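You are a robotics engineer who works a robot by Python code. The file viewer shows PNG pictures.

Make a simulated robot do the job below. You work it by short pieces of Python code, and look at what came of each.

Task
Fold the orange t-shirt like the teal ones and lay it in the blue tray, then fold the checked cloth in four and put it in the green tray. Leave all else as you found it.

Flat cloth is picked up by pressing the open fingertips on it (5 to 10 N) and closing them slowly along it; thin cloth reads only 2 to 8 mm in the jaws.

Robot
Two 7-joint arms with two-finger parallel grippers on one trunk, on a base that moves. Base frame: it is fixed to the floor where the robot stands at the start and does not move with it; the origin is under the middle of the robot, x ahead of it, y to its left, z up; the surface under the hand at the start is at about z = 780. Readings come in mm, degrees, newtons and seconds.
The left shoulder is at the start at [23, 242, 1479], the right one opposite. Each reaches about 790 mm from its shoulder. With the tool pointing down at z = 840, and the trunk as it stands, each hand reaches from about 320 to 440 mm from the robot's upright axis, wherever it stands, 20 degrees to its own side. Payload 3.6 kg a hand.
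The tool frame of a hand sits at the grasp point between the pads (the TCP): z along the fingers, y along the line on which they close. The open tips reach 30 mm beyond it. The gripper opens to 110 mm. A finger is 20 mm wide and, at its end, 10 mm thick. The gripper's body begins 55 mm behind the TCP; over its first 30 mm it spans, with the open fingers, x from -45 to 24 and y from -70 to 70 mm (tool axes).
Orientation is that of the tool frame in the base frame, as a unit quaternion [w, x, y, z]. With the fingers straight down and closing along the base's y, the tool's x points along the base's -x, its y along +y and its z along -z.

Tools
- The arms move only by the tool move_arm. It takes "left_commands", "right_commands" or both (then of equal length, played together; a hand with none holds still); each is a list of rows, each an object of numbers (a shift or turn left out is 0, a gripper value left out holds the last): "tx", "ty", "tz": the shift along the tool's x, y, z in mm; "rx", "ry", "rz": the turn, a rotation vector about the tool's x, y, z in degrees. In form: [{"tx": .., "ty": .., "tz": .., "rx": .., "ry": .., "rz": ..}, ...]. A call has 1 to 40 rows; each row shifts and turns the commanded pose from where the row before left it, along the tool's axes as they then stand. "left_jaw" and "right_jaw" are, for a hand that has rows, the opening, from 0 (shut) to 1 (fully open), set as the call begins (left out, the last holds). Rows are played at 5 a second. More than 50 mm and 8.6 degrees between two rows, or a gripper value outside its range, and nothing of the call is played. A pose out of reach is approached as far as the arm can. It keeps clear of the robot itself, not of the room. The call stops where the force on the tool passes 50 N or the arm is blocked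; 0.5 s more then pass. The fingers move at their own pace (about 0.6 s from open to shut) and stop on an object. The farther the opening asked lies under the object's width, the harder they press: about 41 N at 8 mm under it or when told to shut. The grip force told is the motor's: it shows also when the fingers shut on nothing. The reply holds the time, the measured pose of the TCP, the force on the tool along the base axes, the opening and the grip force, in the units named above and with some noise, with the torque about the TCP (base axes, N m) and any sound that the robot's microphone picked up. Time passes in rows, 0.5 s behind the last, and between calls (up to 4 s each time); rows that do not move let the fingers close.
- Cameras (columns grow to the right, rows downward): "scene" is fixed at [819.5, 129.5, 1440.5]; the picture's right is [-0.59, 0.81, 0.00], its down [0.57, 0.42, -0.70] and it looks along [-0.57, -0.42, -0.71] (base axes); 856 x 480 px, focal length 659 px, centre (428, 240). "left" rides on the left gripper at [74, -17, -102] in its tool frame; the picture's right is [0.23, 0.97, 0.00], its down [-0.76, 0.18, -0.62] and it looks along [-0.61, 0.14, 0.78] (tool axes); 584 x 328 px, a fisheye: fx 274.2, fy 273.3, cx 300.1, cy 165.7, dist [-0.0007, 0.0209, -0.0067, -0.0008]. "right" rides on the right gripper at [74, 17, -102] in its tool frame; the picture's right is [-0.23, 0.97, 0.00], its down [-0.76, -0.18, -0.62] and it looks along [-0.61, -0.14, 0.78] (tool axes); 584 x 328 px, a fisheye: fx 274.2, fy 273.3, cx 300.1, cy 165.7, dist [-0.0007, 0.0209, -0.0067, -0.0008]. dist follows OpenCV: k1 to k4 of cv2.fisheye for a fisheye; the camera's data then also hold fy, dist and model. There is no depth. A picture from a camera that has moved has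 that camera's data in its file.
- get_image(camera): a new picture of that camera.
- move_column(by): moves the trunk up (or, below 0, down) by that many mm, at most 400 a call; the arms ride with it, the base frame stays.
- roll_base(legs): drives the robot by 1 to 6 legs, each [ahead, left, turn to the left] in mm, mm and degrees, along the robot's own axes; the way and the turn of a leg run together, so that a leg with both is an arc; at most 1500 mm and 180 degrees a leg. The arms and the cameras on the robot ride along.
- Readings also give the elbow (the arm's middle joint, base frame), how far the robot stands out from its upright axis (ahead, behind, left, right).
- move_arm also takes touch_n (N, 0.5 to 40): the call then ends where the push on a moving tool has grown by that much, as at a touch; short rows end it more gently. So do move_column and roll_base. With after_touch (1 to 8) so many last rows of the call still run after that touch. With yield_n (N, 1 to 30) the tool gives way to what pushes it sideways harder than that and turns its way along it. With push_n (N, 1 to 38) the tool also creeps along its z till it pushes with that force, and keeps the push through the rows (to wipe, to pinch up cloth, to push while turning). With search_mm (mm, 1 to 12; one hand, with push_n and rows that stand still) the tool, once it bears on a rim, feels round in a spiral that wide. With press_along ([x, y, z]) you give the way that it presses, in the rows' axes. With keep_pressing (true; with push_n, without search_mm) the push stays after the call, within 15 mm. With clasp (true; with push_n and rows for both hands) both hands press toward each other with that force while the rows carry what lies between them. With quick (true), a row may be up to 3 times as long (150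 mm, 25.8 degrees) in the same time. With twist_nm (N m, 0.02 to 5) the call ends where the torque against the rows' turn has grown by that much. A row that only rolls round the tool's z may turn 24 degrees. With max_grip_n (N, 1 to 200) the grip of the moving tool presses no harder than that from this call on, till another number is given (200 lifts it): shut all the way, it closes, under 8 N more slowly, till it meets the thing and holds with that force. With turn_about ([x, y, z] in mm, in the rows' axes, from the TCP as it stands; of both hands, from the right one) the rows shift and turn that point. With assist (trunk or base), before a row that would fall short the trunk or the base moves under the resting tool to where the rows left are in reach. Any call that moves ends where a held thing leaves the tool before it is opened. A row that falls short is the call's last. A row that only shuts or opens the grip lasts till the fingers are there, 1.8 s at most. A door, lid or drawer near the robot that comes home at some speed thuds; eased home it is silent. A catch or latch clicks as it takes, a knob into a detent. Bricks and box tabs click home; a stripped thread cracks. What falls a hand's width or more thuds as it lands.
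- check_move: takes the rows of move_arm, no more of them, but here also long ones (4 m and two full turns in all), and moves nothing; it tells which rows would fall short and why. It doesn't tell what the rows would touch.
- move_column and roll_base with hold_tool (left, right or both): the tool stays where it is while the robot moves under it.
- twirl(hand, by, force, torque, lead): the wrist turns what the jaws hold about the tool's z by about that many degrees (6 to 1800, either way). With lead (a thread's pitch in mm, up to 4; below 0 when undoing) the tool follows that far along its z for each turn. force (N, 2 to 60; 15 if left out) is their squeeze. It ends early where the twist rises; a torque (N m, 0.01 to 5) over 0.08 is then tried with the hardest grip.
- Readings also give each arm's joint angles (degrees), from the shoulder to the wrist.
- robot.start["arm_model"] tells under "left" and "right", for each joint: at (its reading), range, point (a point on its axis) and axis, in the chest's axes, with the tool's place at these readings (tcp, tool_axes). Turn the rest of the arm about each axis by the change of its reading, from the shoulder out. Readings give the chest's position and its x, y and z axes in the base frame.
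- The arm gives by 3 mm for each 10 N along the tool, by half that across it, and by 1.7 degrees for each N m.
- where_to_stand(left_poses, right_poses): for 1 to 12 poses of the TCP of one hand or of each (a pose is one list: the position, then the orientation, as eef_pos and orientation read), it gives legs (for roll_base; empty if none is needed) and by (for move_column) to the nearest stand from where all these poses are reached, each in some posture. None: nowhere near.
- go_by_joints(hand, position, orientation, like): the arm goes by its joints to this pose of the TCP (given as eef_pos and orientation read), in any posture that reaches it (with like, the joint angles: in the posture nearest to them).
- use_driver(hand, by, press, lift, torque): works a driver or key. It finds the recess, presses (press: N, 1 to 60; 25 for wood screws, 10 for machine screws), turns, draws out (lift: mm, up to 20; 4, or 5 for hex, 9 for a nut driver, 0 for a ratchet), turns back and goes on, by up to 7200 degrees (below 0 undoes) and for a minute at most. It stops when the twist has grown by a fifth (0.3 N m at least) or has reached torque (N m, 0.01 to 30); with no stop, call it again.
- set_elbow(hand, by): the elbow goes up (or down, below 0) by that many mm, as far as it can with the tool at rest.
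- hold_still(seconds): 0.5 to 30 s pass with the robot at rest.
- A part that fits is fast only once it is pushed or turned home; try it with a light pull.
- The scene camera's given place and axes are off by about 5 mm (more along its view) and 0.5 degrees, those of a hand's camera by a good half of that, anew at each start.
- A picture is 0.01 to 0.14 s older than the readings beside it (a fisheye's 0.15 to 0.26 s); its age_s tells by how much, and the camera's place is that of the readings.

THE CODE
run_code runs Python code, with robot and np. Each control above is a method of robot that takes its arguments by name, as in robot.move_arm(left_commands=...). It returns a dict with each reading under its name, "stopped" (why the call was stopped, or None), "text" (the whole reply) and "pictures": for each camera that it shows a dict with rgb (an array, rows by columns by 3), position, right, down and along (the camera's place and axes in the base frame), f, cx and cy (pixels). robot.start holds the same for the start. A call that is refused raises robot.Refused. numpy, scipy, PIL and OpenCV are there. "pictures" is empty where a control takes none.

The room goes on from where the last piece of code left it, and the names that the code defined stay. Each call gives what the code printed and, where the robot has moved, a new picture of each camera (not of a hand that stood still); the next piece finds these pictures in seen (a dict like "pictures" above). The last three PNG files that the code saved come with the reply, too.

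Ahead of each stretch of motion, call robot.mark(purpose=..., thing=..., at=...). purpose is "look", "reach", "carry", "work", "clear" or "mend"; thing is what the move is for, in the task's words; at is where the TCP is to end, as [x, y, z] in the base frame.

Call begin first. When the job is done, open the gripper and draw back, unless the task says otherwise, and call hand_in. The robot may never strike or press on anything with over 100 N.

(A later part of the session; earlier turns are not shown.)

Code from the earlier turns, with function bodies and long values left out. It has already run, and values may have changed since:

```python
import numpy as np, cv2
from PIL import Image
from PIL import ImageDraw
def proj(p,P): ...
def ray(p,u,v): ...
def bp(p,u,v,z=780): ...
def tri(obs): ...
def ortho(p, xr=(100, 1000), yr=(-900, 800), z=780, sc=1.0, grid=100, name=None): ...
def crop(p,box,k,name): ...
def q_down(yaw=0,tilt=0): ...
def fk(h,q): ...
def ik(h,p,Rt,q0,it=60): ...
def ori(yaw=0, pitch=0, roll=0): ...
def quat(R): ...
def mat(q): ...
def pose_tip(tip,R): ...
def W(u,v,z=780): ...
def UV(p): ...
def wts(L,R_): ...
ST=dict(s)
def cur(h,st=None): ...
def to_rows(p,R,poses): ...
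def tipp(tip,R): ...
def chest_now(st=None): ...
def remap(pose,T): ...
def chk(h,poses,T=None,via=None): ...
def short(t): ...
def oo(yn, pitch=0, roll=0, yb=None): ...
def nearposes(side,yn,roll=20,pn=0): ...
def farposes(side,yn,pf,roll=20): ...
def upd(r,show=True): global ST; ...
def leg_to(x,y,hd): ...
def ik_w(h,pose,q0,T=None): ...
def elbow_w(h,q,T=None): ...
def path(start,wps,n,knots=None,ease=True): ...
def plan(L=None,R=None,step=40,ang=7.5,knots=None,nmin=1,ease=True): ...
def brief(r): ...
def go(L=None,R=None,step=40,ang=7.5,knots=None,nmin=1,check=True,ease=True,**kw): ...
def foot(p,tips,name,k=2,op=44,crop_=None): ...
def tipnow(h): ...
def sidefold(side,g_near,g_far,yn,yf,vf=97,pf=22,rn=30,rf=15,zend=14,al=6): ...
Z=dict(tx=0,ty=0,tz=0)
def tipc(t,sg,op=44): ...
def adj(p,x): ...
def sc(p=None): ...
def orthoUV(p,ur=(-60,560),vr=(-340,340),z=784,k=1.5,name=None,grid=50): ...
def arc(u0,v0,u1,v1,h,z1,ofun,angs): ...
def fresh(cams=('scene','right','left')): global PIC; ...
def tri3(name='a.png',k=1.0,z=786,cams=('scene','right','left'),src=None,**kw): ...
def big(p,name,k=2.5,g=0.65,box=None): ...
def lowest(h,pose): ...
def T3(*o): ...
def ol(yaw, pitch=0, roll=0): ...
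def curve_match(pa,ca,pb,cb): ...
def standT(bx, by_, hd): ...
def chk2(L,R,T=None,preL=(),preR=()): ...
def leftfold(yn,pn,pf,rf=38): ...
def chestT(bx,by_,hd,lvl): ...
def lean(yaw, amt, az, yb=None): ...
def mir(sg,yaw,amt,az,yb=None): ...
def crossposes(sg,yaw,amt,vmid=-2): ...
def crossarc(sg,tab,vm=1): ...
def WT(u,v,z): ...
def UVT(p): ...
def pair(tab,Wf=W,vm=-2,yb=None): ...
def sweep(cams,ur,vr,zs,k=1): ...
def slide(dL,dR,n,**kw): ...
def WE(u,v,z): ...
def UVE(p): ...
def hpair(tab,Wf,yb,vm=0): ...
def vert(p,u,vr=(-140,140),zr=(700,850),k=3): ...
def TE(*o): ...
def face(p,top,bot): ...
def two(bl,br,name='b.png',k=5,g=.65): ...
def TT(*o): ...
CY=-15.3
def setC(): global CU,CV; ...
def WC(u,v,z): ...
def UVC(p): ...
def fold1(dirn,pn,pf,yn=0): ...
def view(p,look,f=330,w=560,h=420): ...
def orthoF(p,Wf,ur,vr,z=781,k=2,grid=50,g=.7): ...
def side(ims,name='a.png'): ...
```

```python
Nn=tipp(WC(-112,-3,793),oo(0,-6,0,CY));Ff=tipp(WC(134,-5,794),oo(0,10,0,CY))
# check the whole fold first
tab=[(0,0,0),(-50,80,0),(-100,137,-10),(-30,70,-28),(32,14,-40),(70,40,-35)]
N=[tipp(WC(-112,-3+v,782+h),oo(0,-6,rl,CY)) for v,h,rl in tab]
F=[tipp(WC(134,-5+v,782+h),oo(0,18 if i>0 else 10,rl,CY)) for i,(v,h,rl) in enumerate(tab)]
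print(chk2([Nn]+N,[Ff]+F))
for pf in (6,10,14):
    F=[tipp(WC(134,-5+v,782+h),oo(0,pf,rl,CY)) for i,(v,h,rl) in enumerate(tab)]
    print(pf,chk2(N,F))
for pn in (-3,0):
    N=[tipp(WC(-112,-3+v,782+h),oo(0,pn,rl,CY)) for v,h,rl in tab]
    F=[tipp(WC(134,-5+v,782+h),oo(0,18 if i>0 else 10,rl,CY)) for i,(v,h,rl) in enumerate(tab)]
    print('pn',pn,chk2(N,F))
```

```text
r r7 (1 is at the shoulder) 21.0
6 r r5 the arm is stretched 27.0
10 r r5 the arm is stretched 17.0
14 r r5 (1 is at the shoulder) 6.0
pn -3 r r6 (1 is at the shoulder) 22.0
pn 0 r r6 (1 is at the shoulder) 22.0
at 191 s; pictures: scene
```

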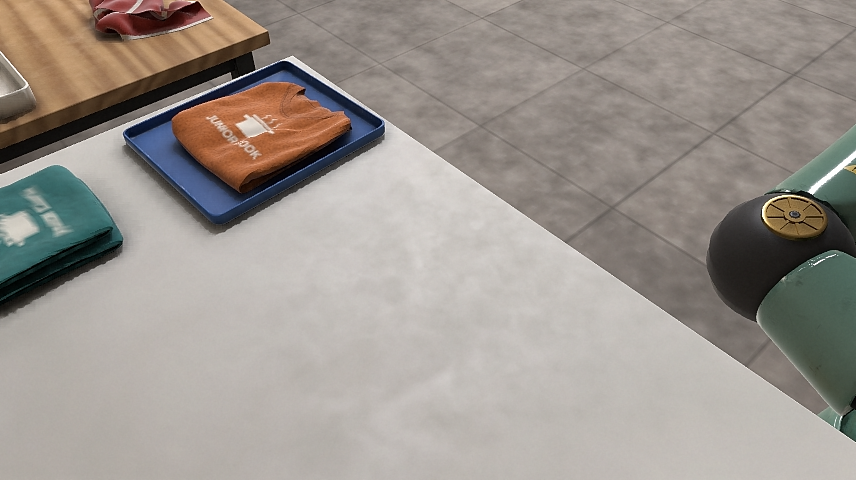

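```python
def f1(du,dv,pf,tab=None,pn=-6):
    tab=tab or [(0,0,0,0),(-55,80,0,.5),(-100,137,-10,1),(-30,70,-28,1),(32,14,-40,1),(70,40,-35,1)]
    N=[tipp(WC(-112+du*w,-3+v+dv*w,782+h),oo(0,pn,rl,CY)) for v,h,rl,w in tab]
    F=[tipp(WC(134+du*w,-5+v+dv*w,782+h),oo(0,10+(pf-10)*w,rl,CY)) for v,h,rl,w in tab]
    return N,F
for du,dv,pf in [(0,-20,16),(-12,-15,16),(-12,-20,14),(-15,-25,12),(-20,-25,10),(-20,-35,10)]:
    N,F=f1(du,dv,pf);print(du,dv,pf,chk2(N,F))
```

```text
0 -20 16 OK
-12 -15 16 OK
-12 -20 14 OK
-15 -25 12 OK
-20 -25 10 OK
-20 -35 10 OK
at 191 s; pictures: scene
```

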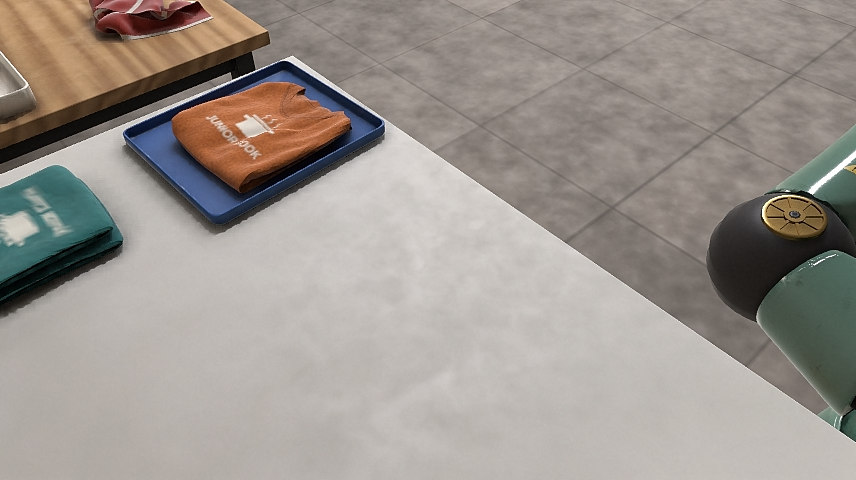

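```python
robot.mark(purpose='reach',thing='checked cloth',at=[float(x) for x in Nn[0]])
r=go([Nn],[Ff],step=30)
fresh(('right','left'))
tl,Rl=tipnow('left');tr,Rr=tipnow('right');print(UVC(tl),tl[2],UVC(tr),tr[2])
foot(PIC['left'],[(np.r_[tl[:2],781],Rl,'yellow')],'l.png',op=40)
foot(PIC['right'],[(np.r_[tr[:2],781],Rr,'yellow')],'r.png',op=40)
side([orthoF(PIC['left'],WC,(-200,0),(-160,160),k=2.2,grid=20),orthoF(PIC['right'],WC,(40,240),(-160,160),k=2.2,grid=20)],'a.png')
```

```text
5 rows
{'time': 192.8, 'stopped': None, 'left_eef_pos': [379.2, 457.1, 822.5], 'left_ft_force': [-0.2, -0.9, -0.1], 'left_opening': 40.2, 'left_joint angles': [90.4, 4.1, -106.3, 102.6, 109.4, -91.4, 108.8], 'left_elbow': [409.0, 731.2, 1089.1], 'right_eef_pos': [607.7, 392.9, 823.5], 'right_ft_force': [0.0, -0.2, -0.3], 'right_opening': 40.0, 'right_joint angles': [78.1, 22.1, -82.1, 81.0, 91.4, -101.0, 109.1], 'right_elbow': [415.8, 161.9, 1040.8]}
{"left joints allow a turn about the tool's z of": [300.0, -100.0], "right joints allow a turn about the tool's z of": [60.0, -280.0]}
[-111.95486752   -2.79124927] 792.6521908947516 [133.53033951  -4.34989278] 793.9411111244551
at 193 s; pictures: scene, right, left, l.png, r.png, a.png
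```

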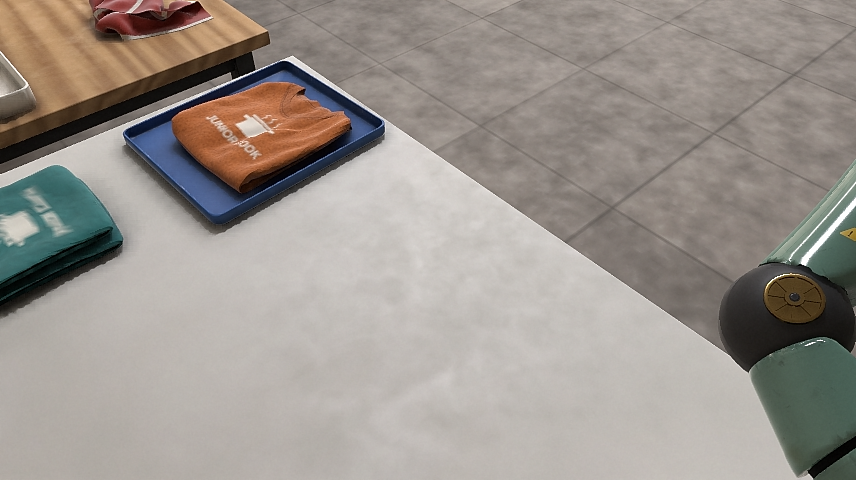

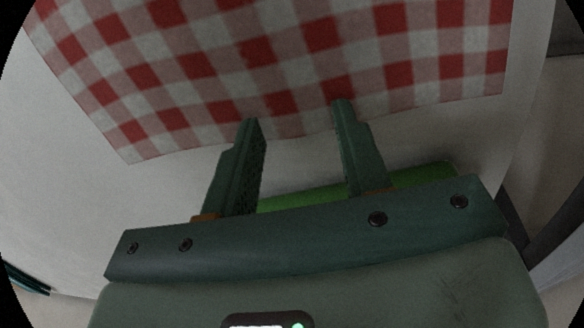

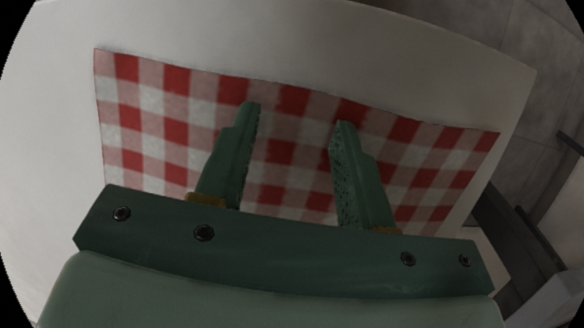

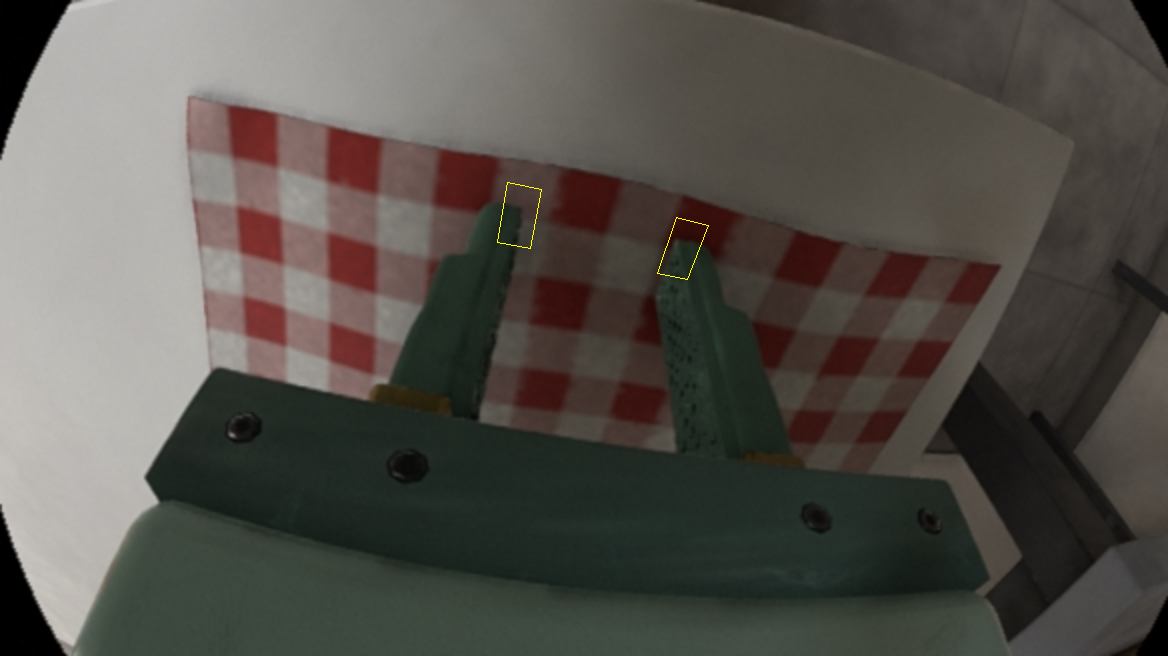

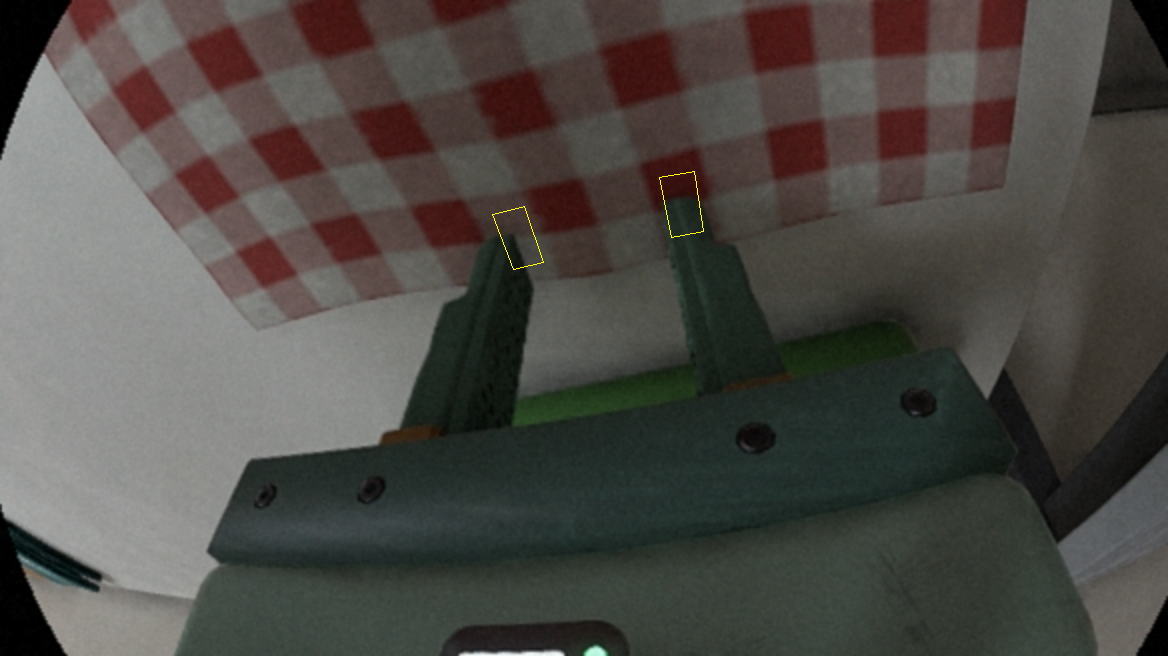

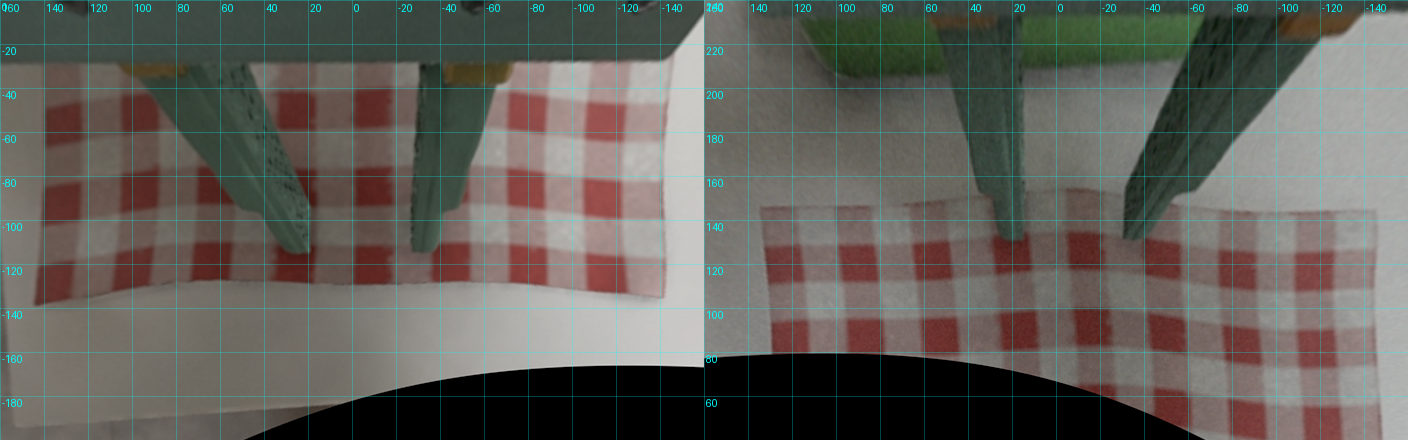

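```python
robot.mark(purpose='reach',thing='checked cloth',at=[379,459,812])
r=upd(robot.move_arm(left_commands=[dict(ty=2.5,tz=2)]+[Z]*5,right_commands=[dict(ty=1,tz=2)]+[Z]*5,push_n=7),False);brief(r)
print(tipnow('left')[0],tipnow('right')[0])
```

```text
{'time': 194.2, 'stopped': None, 'left_eef_pos': [378.5, 459.9, 812.1], 'left_ft_force': [1.2, -1.2, 8.7], 'left_opening': 40.2, 'left_joint angles': [89.1, 4.5, -107.0, 102.2, 107.5, -90.7, 108.2], 'left_elbow': [406.9, 733.1, 1081.9], 'right_eef_pos': [610.5, 393.1, 812.9], 'right_ft_force': [-1.3, -1.4, 8.3], 'right_opening': 39.8, 'right_joint angles': [77.0, 21.3, -82.0, 78.8, 89.7, -99.2, 107.2], 'right_elbow': [413.9, 166.0, 1035.1]}
{'left_mean force': [0.26, -0.86, 2.31], 'right_mean force': [-0.58, -0.73, 3.0], "left joints allow a turn about the tool's z of": [290.0, -70.0], "right joints allow a turn about the tool's z of": [60.0, -280.0]}
[375.63569498 460.64176401 782.24626417] [615.57474035 391.81293122 783.36035775]
at 194 s; pictures: scene, right, left
```

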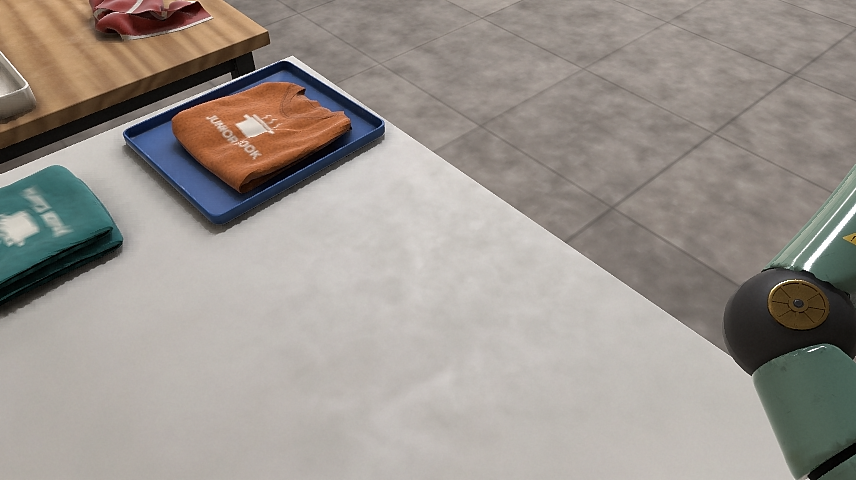

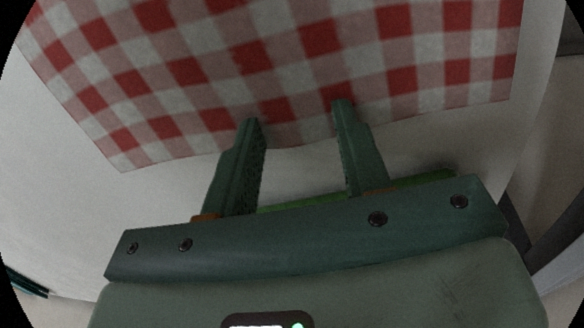

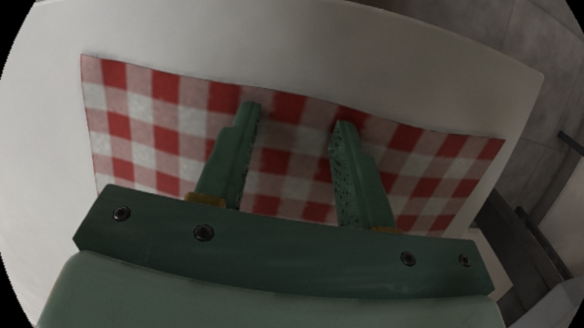

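```python
r=upd(robot.move_arm(left_commands=[Z]*6,right_commands=[Z]*6,push_n=7,left_jaw=0,right_jaw=0),False);brief(r)
fresh(('right','left'));big(PIC['left'],'l.png',k=2.2);big(PIC['right'],'r.png',k=2.2)
print(UVC(tipnow('left')[0]),UVC(tipnow('right')[0]))
```

```text
{'time': 196.8, 'stopped': None, 'left_eef_pos': [378.5, 460.1, 812.1], 'left_ft_force': [0.3, -1.0, 8.4], 'left_opening': 2.2, 'left_joint angles': [89.1, 4.7, -106.9, 102.3, 107.5, -90.5, 107.8], 'left_elbow': [406.9, 734.1, 1081.3], 'right_eef_pos': [610.1, 394.0, 813.2], 'right_ft_force': [-0.6, -0.7, 6.5], 'right_opening': 2.2, 'right_joint angles': [77.0, 21.2, -82.0, 78.8, 89.9, -99.4, 107.1], 'right_elbow': [414.1, 167.0, 1035.0]}
{'left_mean force': [-0.22, -0.23, 7.11], 'right_mean force': [-0.66, -0.93, 7.01], "left joints allow a turn about the tool's z of": [290.0, -70.0], "right joints allow a turn about the tool's z of": [60.0, -280.0]}
[-113.40508395   -0.19505266] [135.54332938  -2.58551161]
at 197 s; pictures: scene, right, left, l.png, r.png
```

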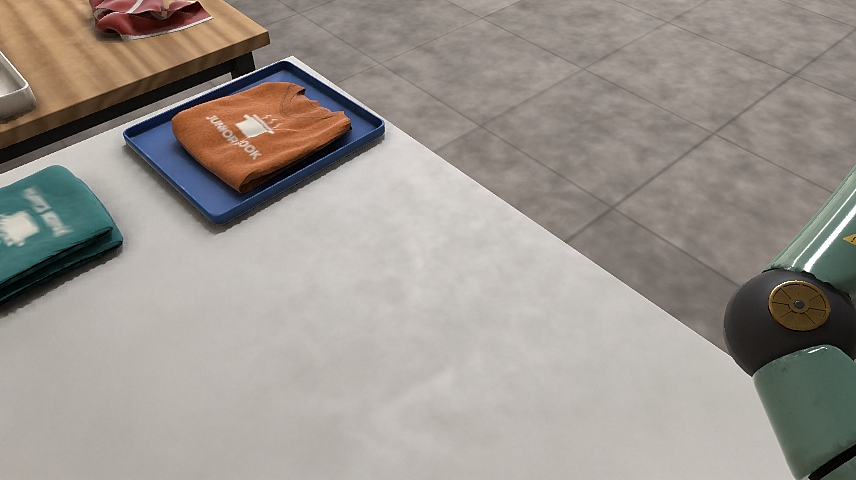

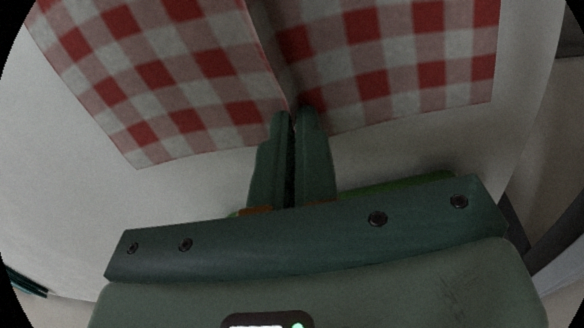

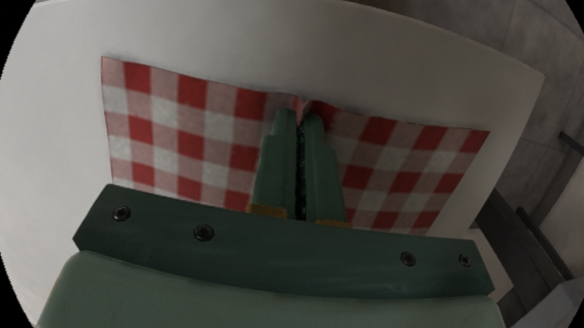

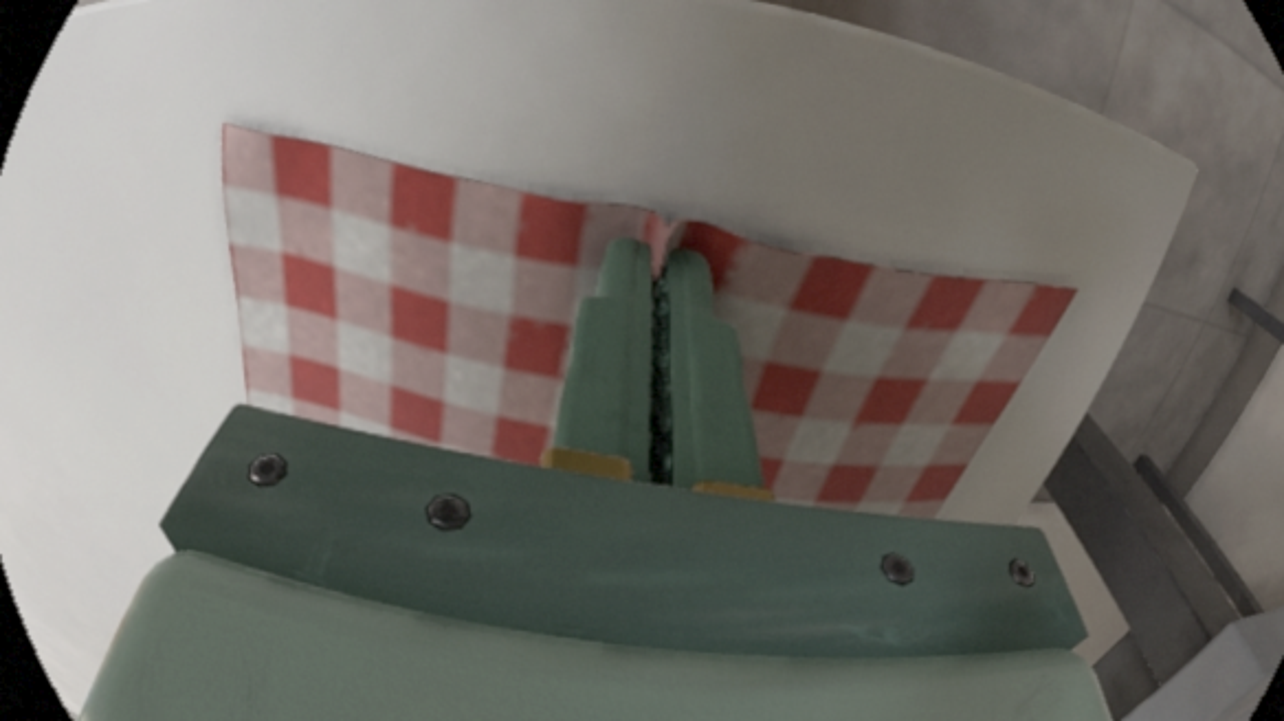

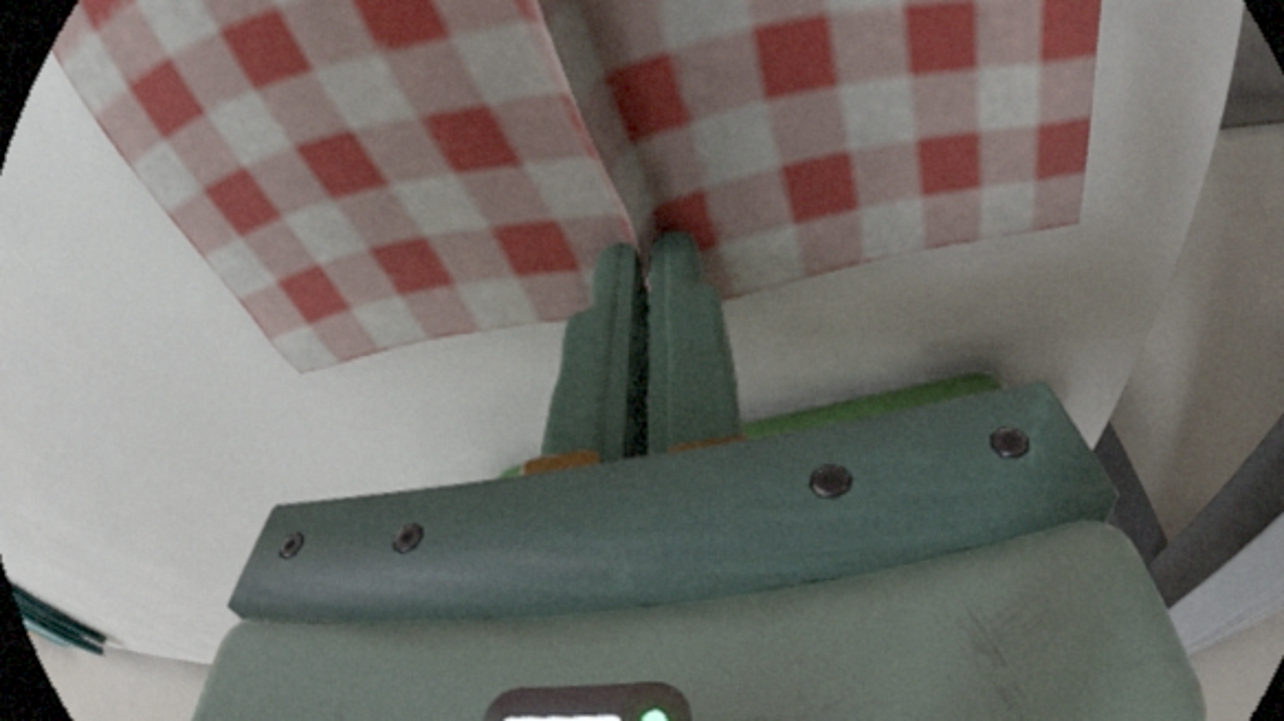

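```python
tl0=UVC(tipnow('left')[0]);tr0=UVC(tipnow('right')[0])
def f1b(tab,du=-15,pf=12):
    N=[tipp(WC(tl0[0]+du*w,tl0[1]+v,782+h),oo(0,-6,rl,CY)) for v,h,rl,w in tab]
    F=[tipp(WC(tr0[0]+du*w,tr0[1]+v,783+h),oo(0,10+(pf-10)*w,rl,CY)) for v,h,rl,w in tab]
    return N,F
up=[(-8,25,0,.1),(-55,88,-3,.55),(-122,142,-10,1)]
dn=[(-55,72,-28,1),(6,14,-40,1),(44,40,-35,1)]
N,F=f1b(up+dn);print(chk2(N,F))
N,F=f1b(up)
robot.mark(purpose='work',thing='checked cloth',at=[float(x) for x in N[-1][0]])
r=go(N,F,step=22)
fresh();big(PIC['left'],'l.png',k=2.2);big(PIC['right'],'r.png',k=2.2)
print(UVC(tipnow('left')[0]),UVC(tipnow('right')[0]))
```

```text
OK
11 rows
{'time': 199.5, 'stopped': None, 'left_eef_pos': [333.5, 350.2, 949.5], 'left_ft_force': [0.5, -0.6, 0.0], 'left_opening': 2.2, 'left_joint angles': [101.3, -8.8, -93.3, 100.2, 123.8, -91.7, 116.1], 'left_elbow': [410.1, 660.1, 1154.1], 'right_eef_pos': [563.6, 285.3, 950.7], 'right_ft_force': [-0.6, -0.1, -0.5], 'right_opening': 2.2, 'right_joint angles': [95.7, 40.5, -87.1, 105.0, 115.8, -122.9, 123.7], 'right_elbow': [397.0, 71.1, 1131.9]}
{"left joints allow a turn about the tool's z of": [320.0, -100.0], "right joints allow a turn about the tool's z of": [50.0, -310.0]}
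[-128.07261362 -122.90916584] [ 120.51286115 -124.90861864]
at 200 s; pictures: scene, right, left, l.png, r.png
```

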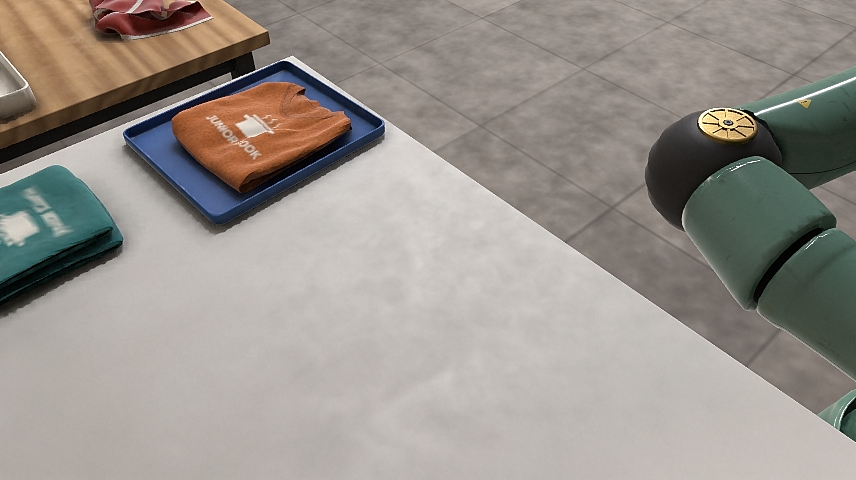

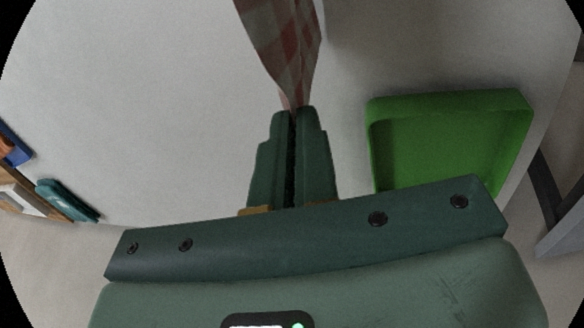

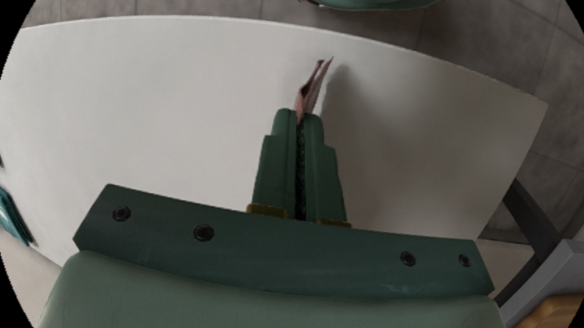

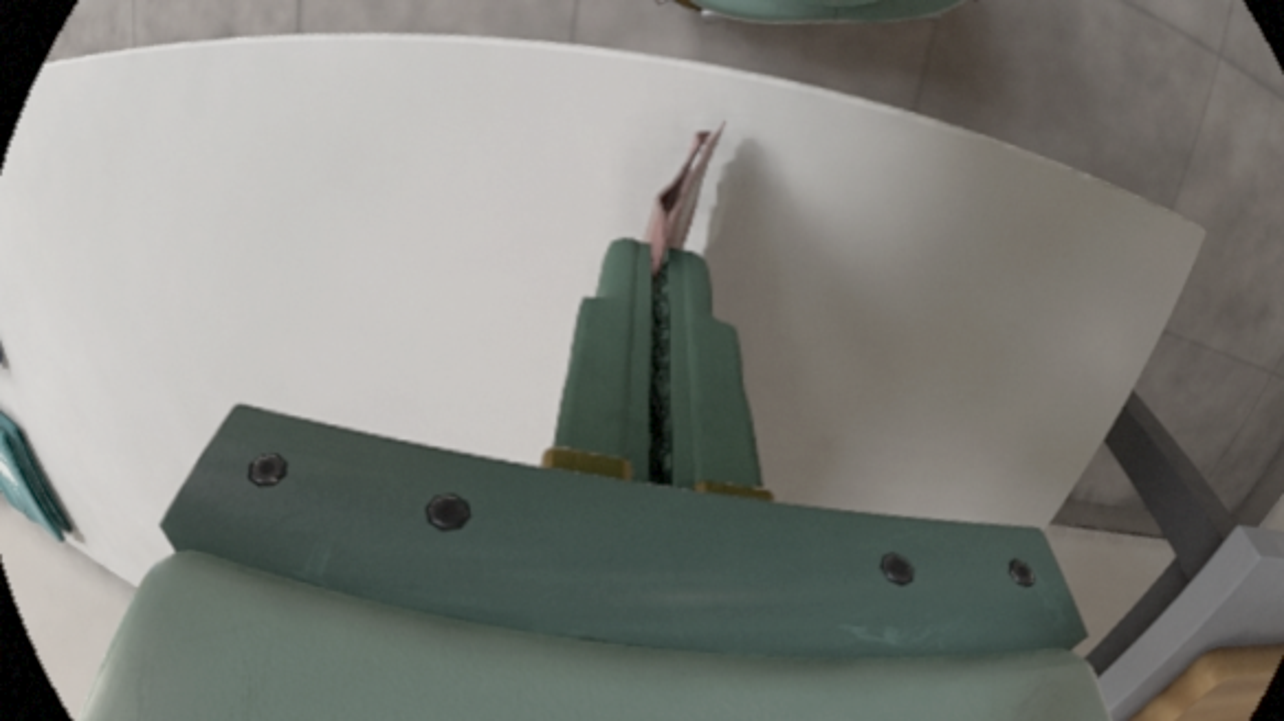

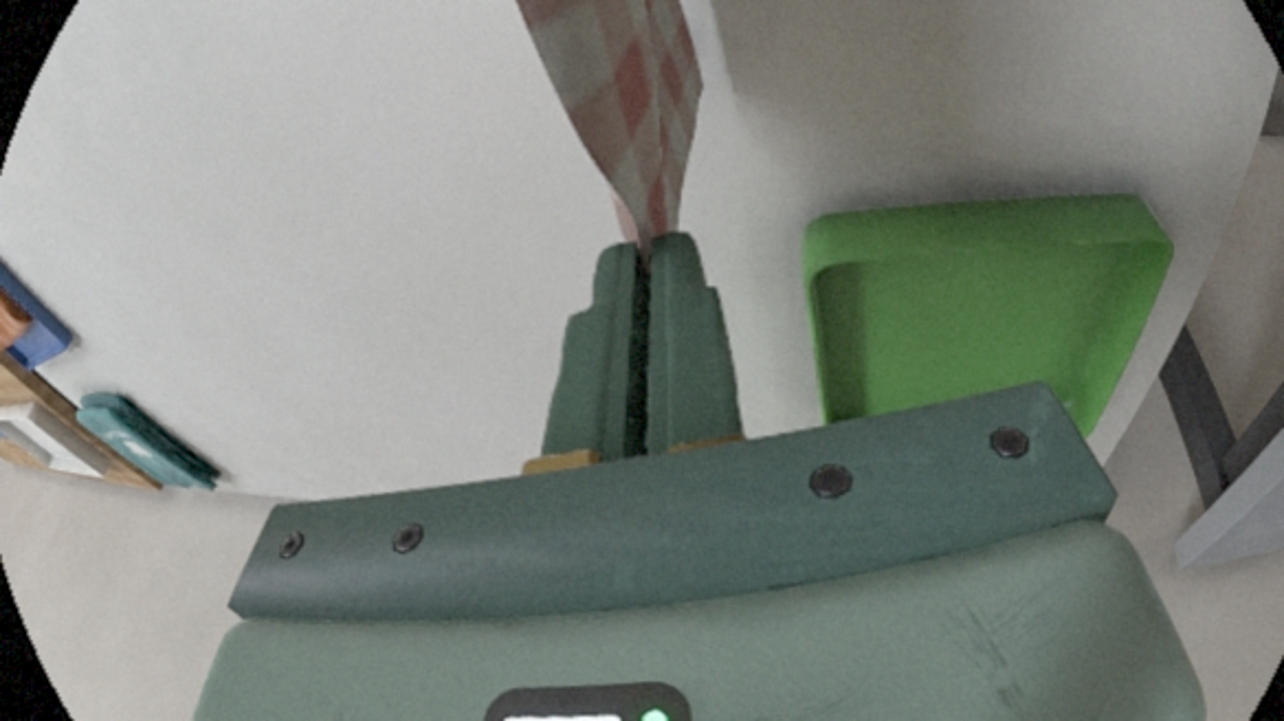

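```python
TR1=PIC['right']
dn=[(-92,121,-17,1),(-42,68,-30,1),(8,13,-40,1)]
N,F=f1b(dn+[(46,40,-35,1)]);print(chk2(N,F))
N,F=f1b(dn)
robot.mark(purpose='work',thing='checked cloth',at=[float(x) for x in N[-1][0]])
r=go(N,F,step=18)
fresh();big(PIC['left'],'l.png',k=2.2);big(PIC['right'],'r.png',k=2.2)
print(UVC(tipnow('left')[0]),UVC(tipnow('right')[0]))
side([orthoF(PIC['left'],WC,(-200,40),(-180,100),k=2.2,grid=20),orthoF(PIC['right'],WC,(0,240),(-180,100),k=2.2,grid=20)],'a.png')
```

```text
OK
14 rows
{'time': 204.1, 'stopped': None, 'left_eef_pos': [371.8, 490.5, 817.6], 'left_ft_force': [1.4, -0.8, 0.6], 'left_opening': 2.2, 'left_joint angles': [65.8, 32.2, -85.9, 110.9, 105.2, -66.9, 66.2], 'left_elbow': [324.0, 874.0, 994.1], 'right_eef_pos': [601.5, 423.8, 818.0], 'right_ft_force': [-1.9, 0.3, 0.9], 'right_opening': 2.2, 'right_joint angles': [83.2, -12.8, -103.7, 34.5, 109.3, -130.2, 112.4], 'right_elbow': [407.0, 350.1, 1056.0]}
{"left joints allow a turn about the tool's z of": [240.0, -110.0], "right joints allow a turn about the tool's z of": [60.0, -280.0]}
[-127.95889037    8.29338512] [120.63775702   4.92810269]
at 204 s; pictures: scene, right, left, l.png, r.png, a.png
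```

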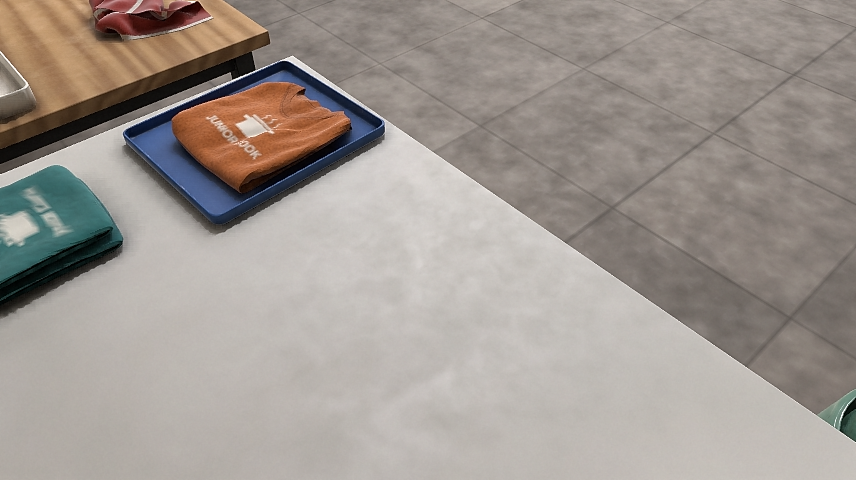

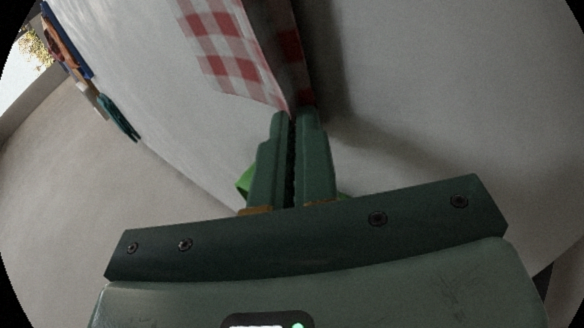

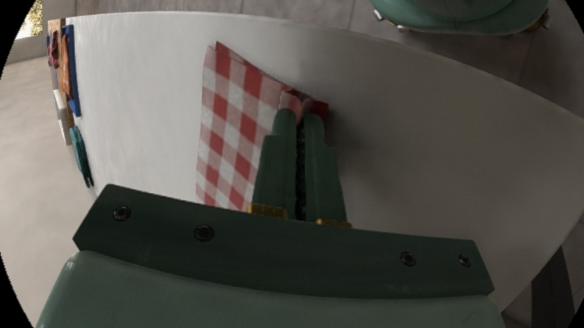

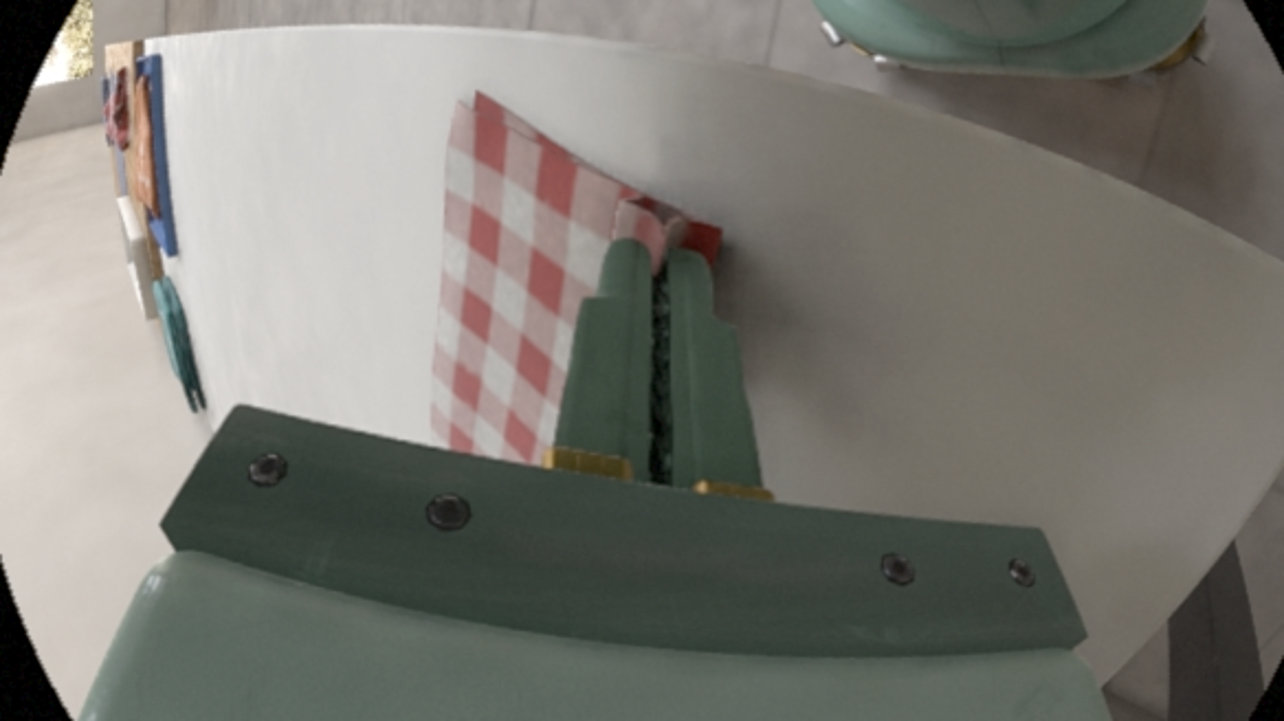

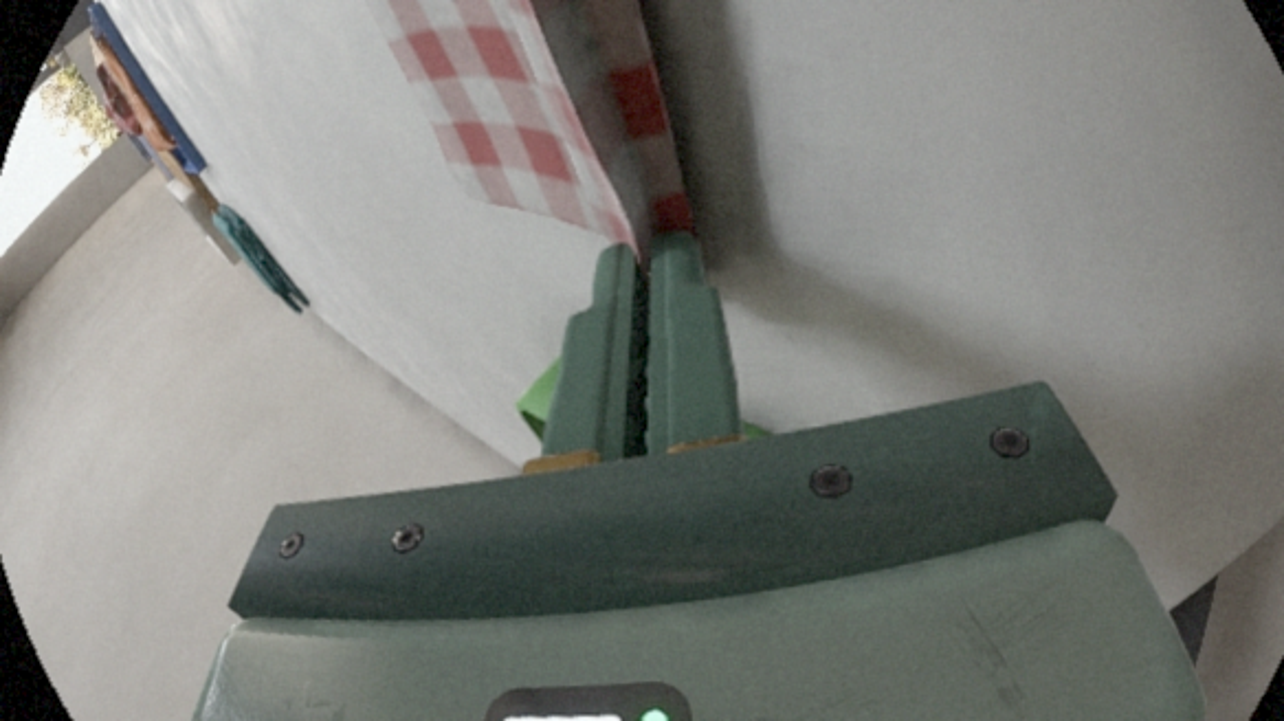

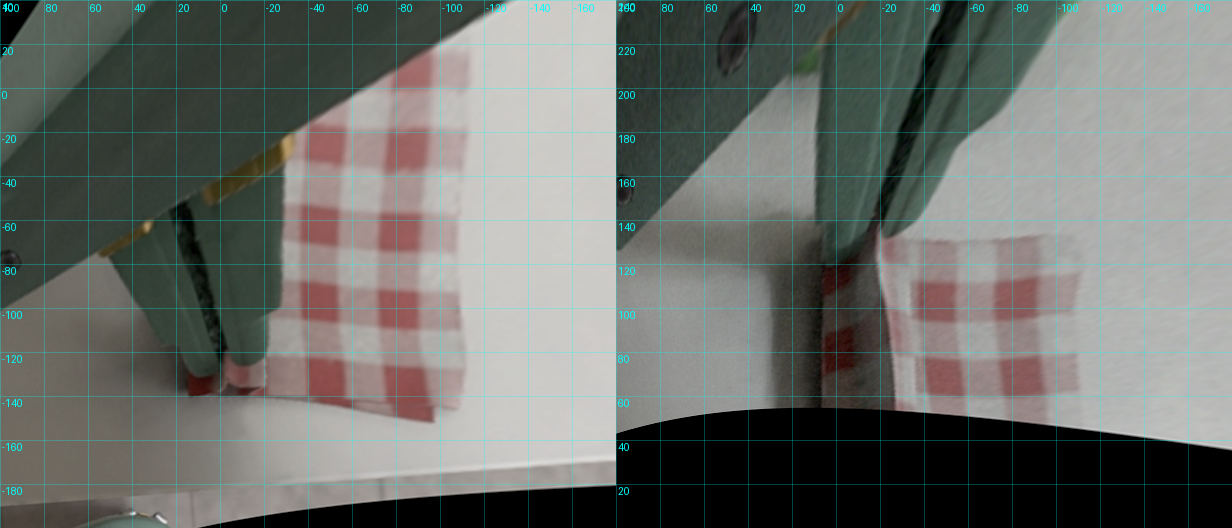

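```python
two((200,30,360,150),(200,0,360,140),k=5)
```

```text
at 204 s; pictures: b.png
```

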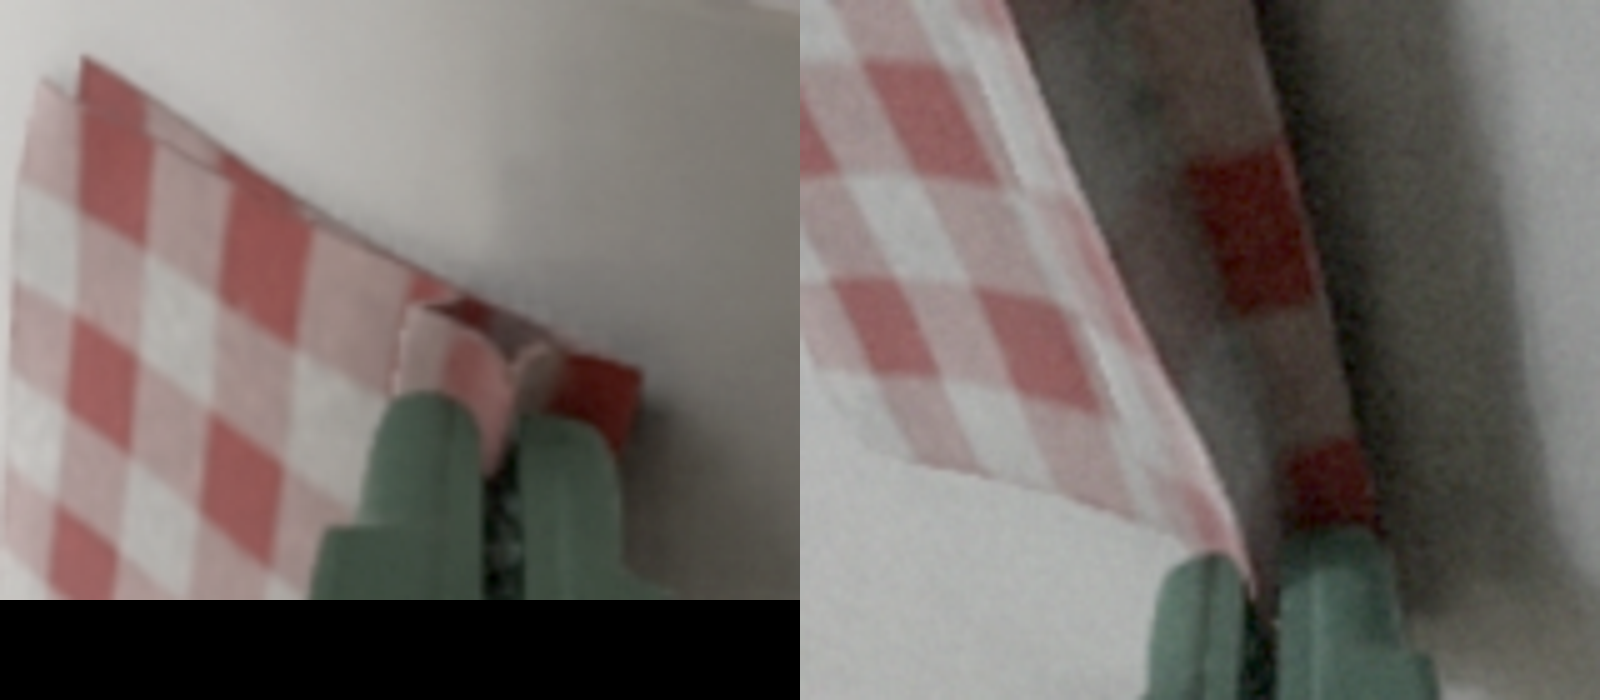

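```python
rel=[(10,14.5,-36,1),(14,14,-29,1),(22,12,-21,1),(34,9.5,-13,1),(50,9,-5,1),(64,16,0,1),(62,50,4,1),(30,105,6,1)]
N,F=f1b(rel);print(chk2(N,F))
kn=[0,.12,.22,.32,.43,.55,.67,.81,1]
cm=plan(N,F,step=30,ang=8,knots=kn,nmin=13,ease=False);print(len(cm['left_commands']))
robot.mark(purpose='clear',thing='checked cloth',at=[float(x) for x in N[-1][0]])
r=go(N,F,step=30,ang=8,knots=kn,nmin=13,ease=False,left_jaw=13/110,right_jaw=13/110)
fresh();big(PIC['left'],'l.png',k=2.2);big(PIC['right'],'r.png',k=2.2)
side([orthoF(PIC['left'],WC,(-200,100),(-180,120),z=783,k=2.2,grid=20),orthoF(PIC['right'],WC,(-40,260),(-180,120),z=783,k=2.2,grid=20)],'a.png')
```

```text
OK
13
13 rows
{'time': 207.1, 'stopped': None, 'left_eef_pos': [371.3, 489.3, 916.9], 'left_ft_force': [-0.1, -0.4, -0.1], 'left_opening': 13.2, 'left_joint angles': [103.9, 6.9, -101.6, 112.5, 126.7, -102.4, 117.8], 'left_elbow': [413.1, 745.9, 1163.8], 'right_eef_pos': [601.9, 424.5, 917.3], 'right_ft_force': [-0.1, -0.3, -1.1], 'right_opening': 13.2, 'right_joint angles': [90.5, 23.4, -85.0, 90.0, 101.0, -101.5, 117.7], 'right_elbow': [431.1, 156.1, 1102.0]}
{"left joints allow a turn about the tool's z of": [320.0, -110.0], "right joints allow a turn about the tool's z of": [50.0, -290.0]}
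at 207 s; pictures: scene, right, left, l.png, r.png, a.png
```

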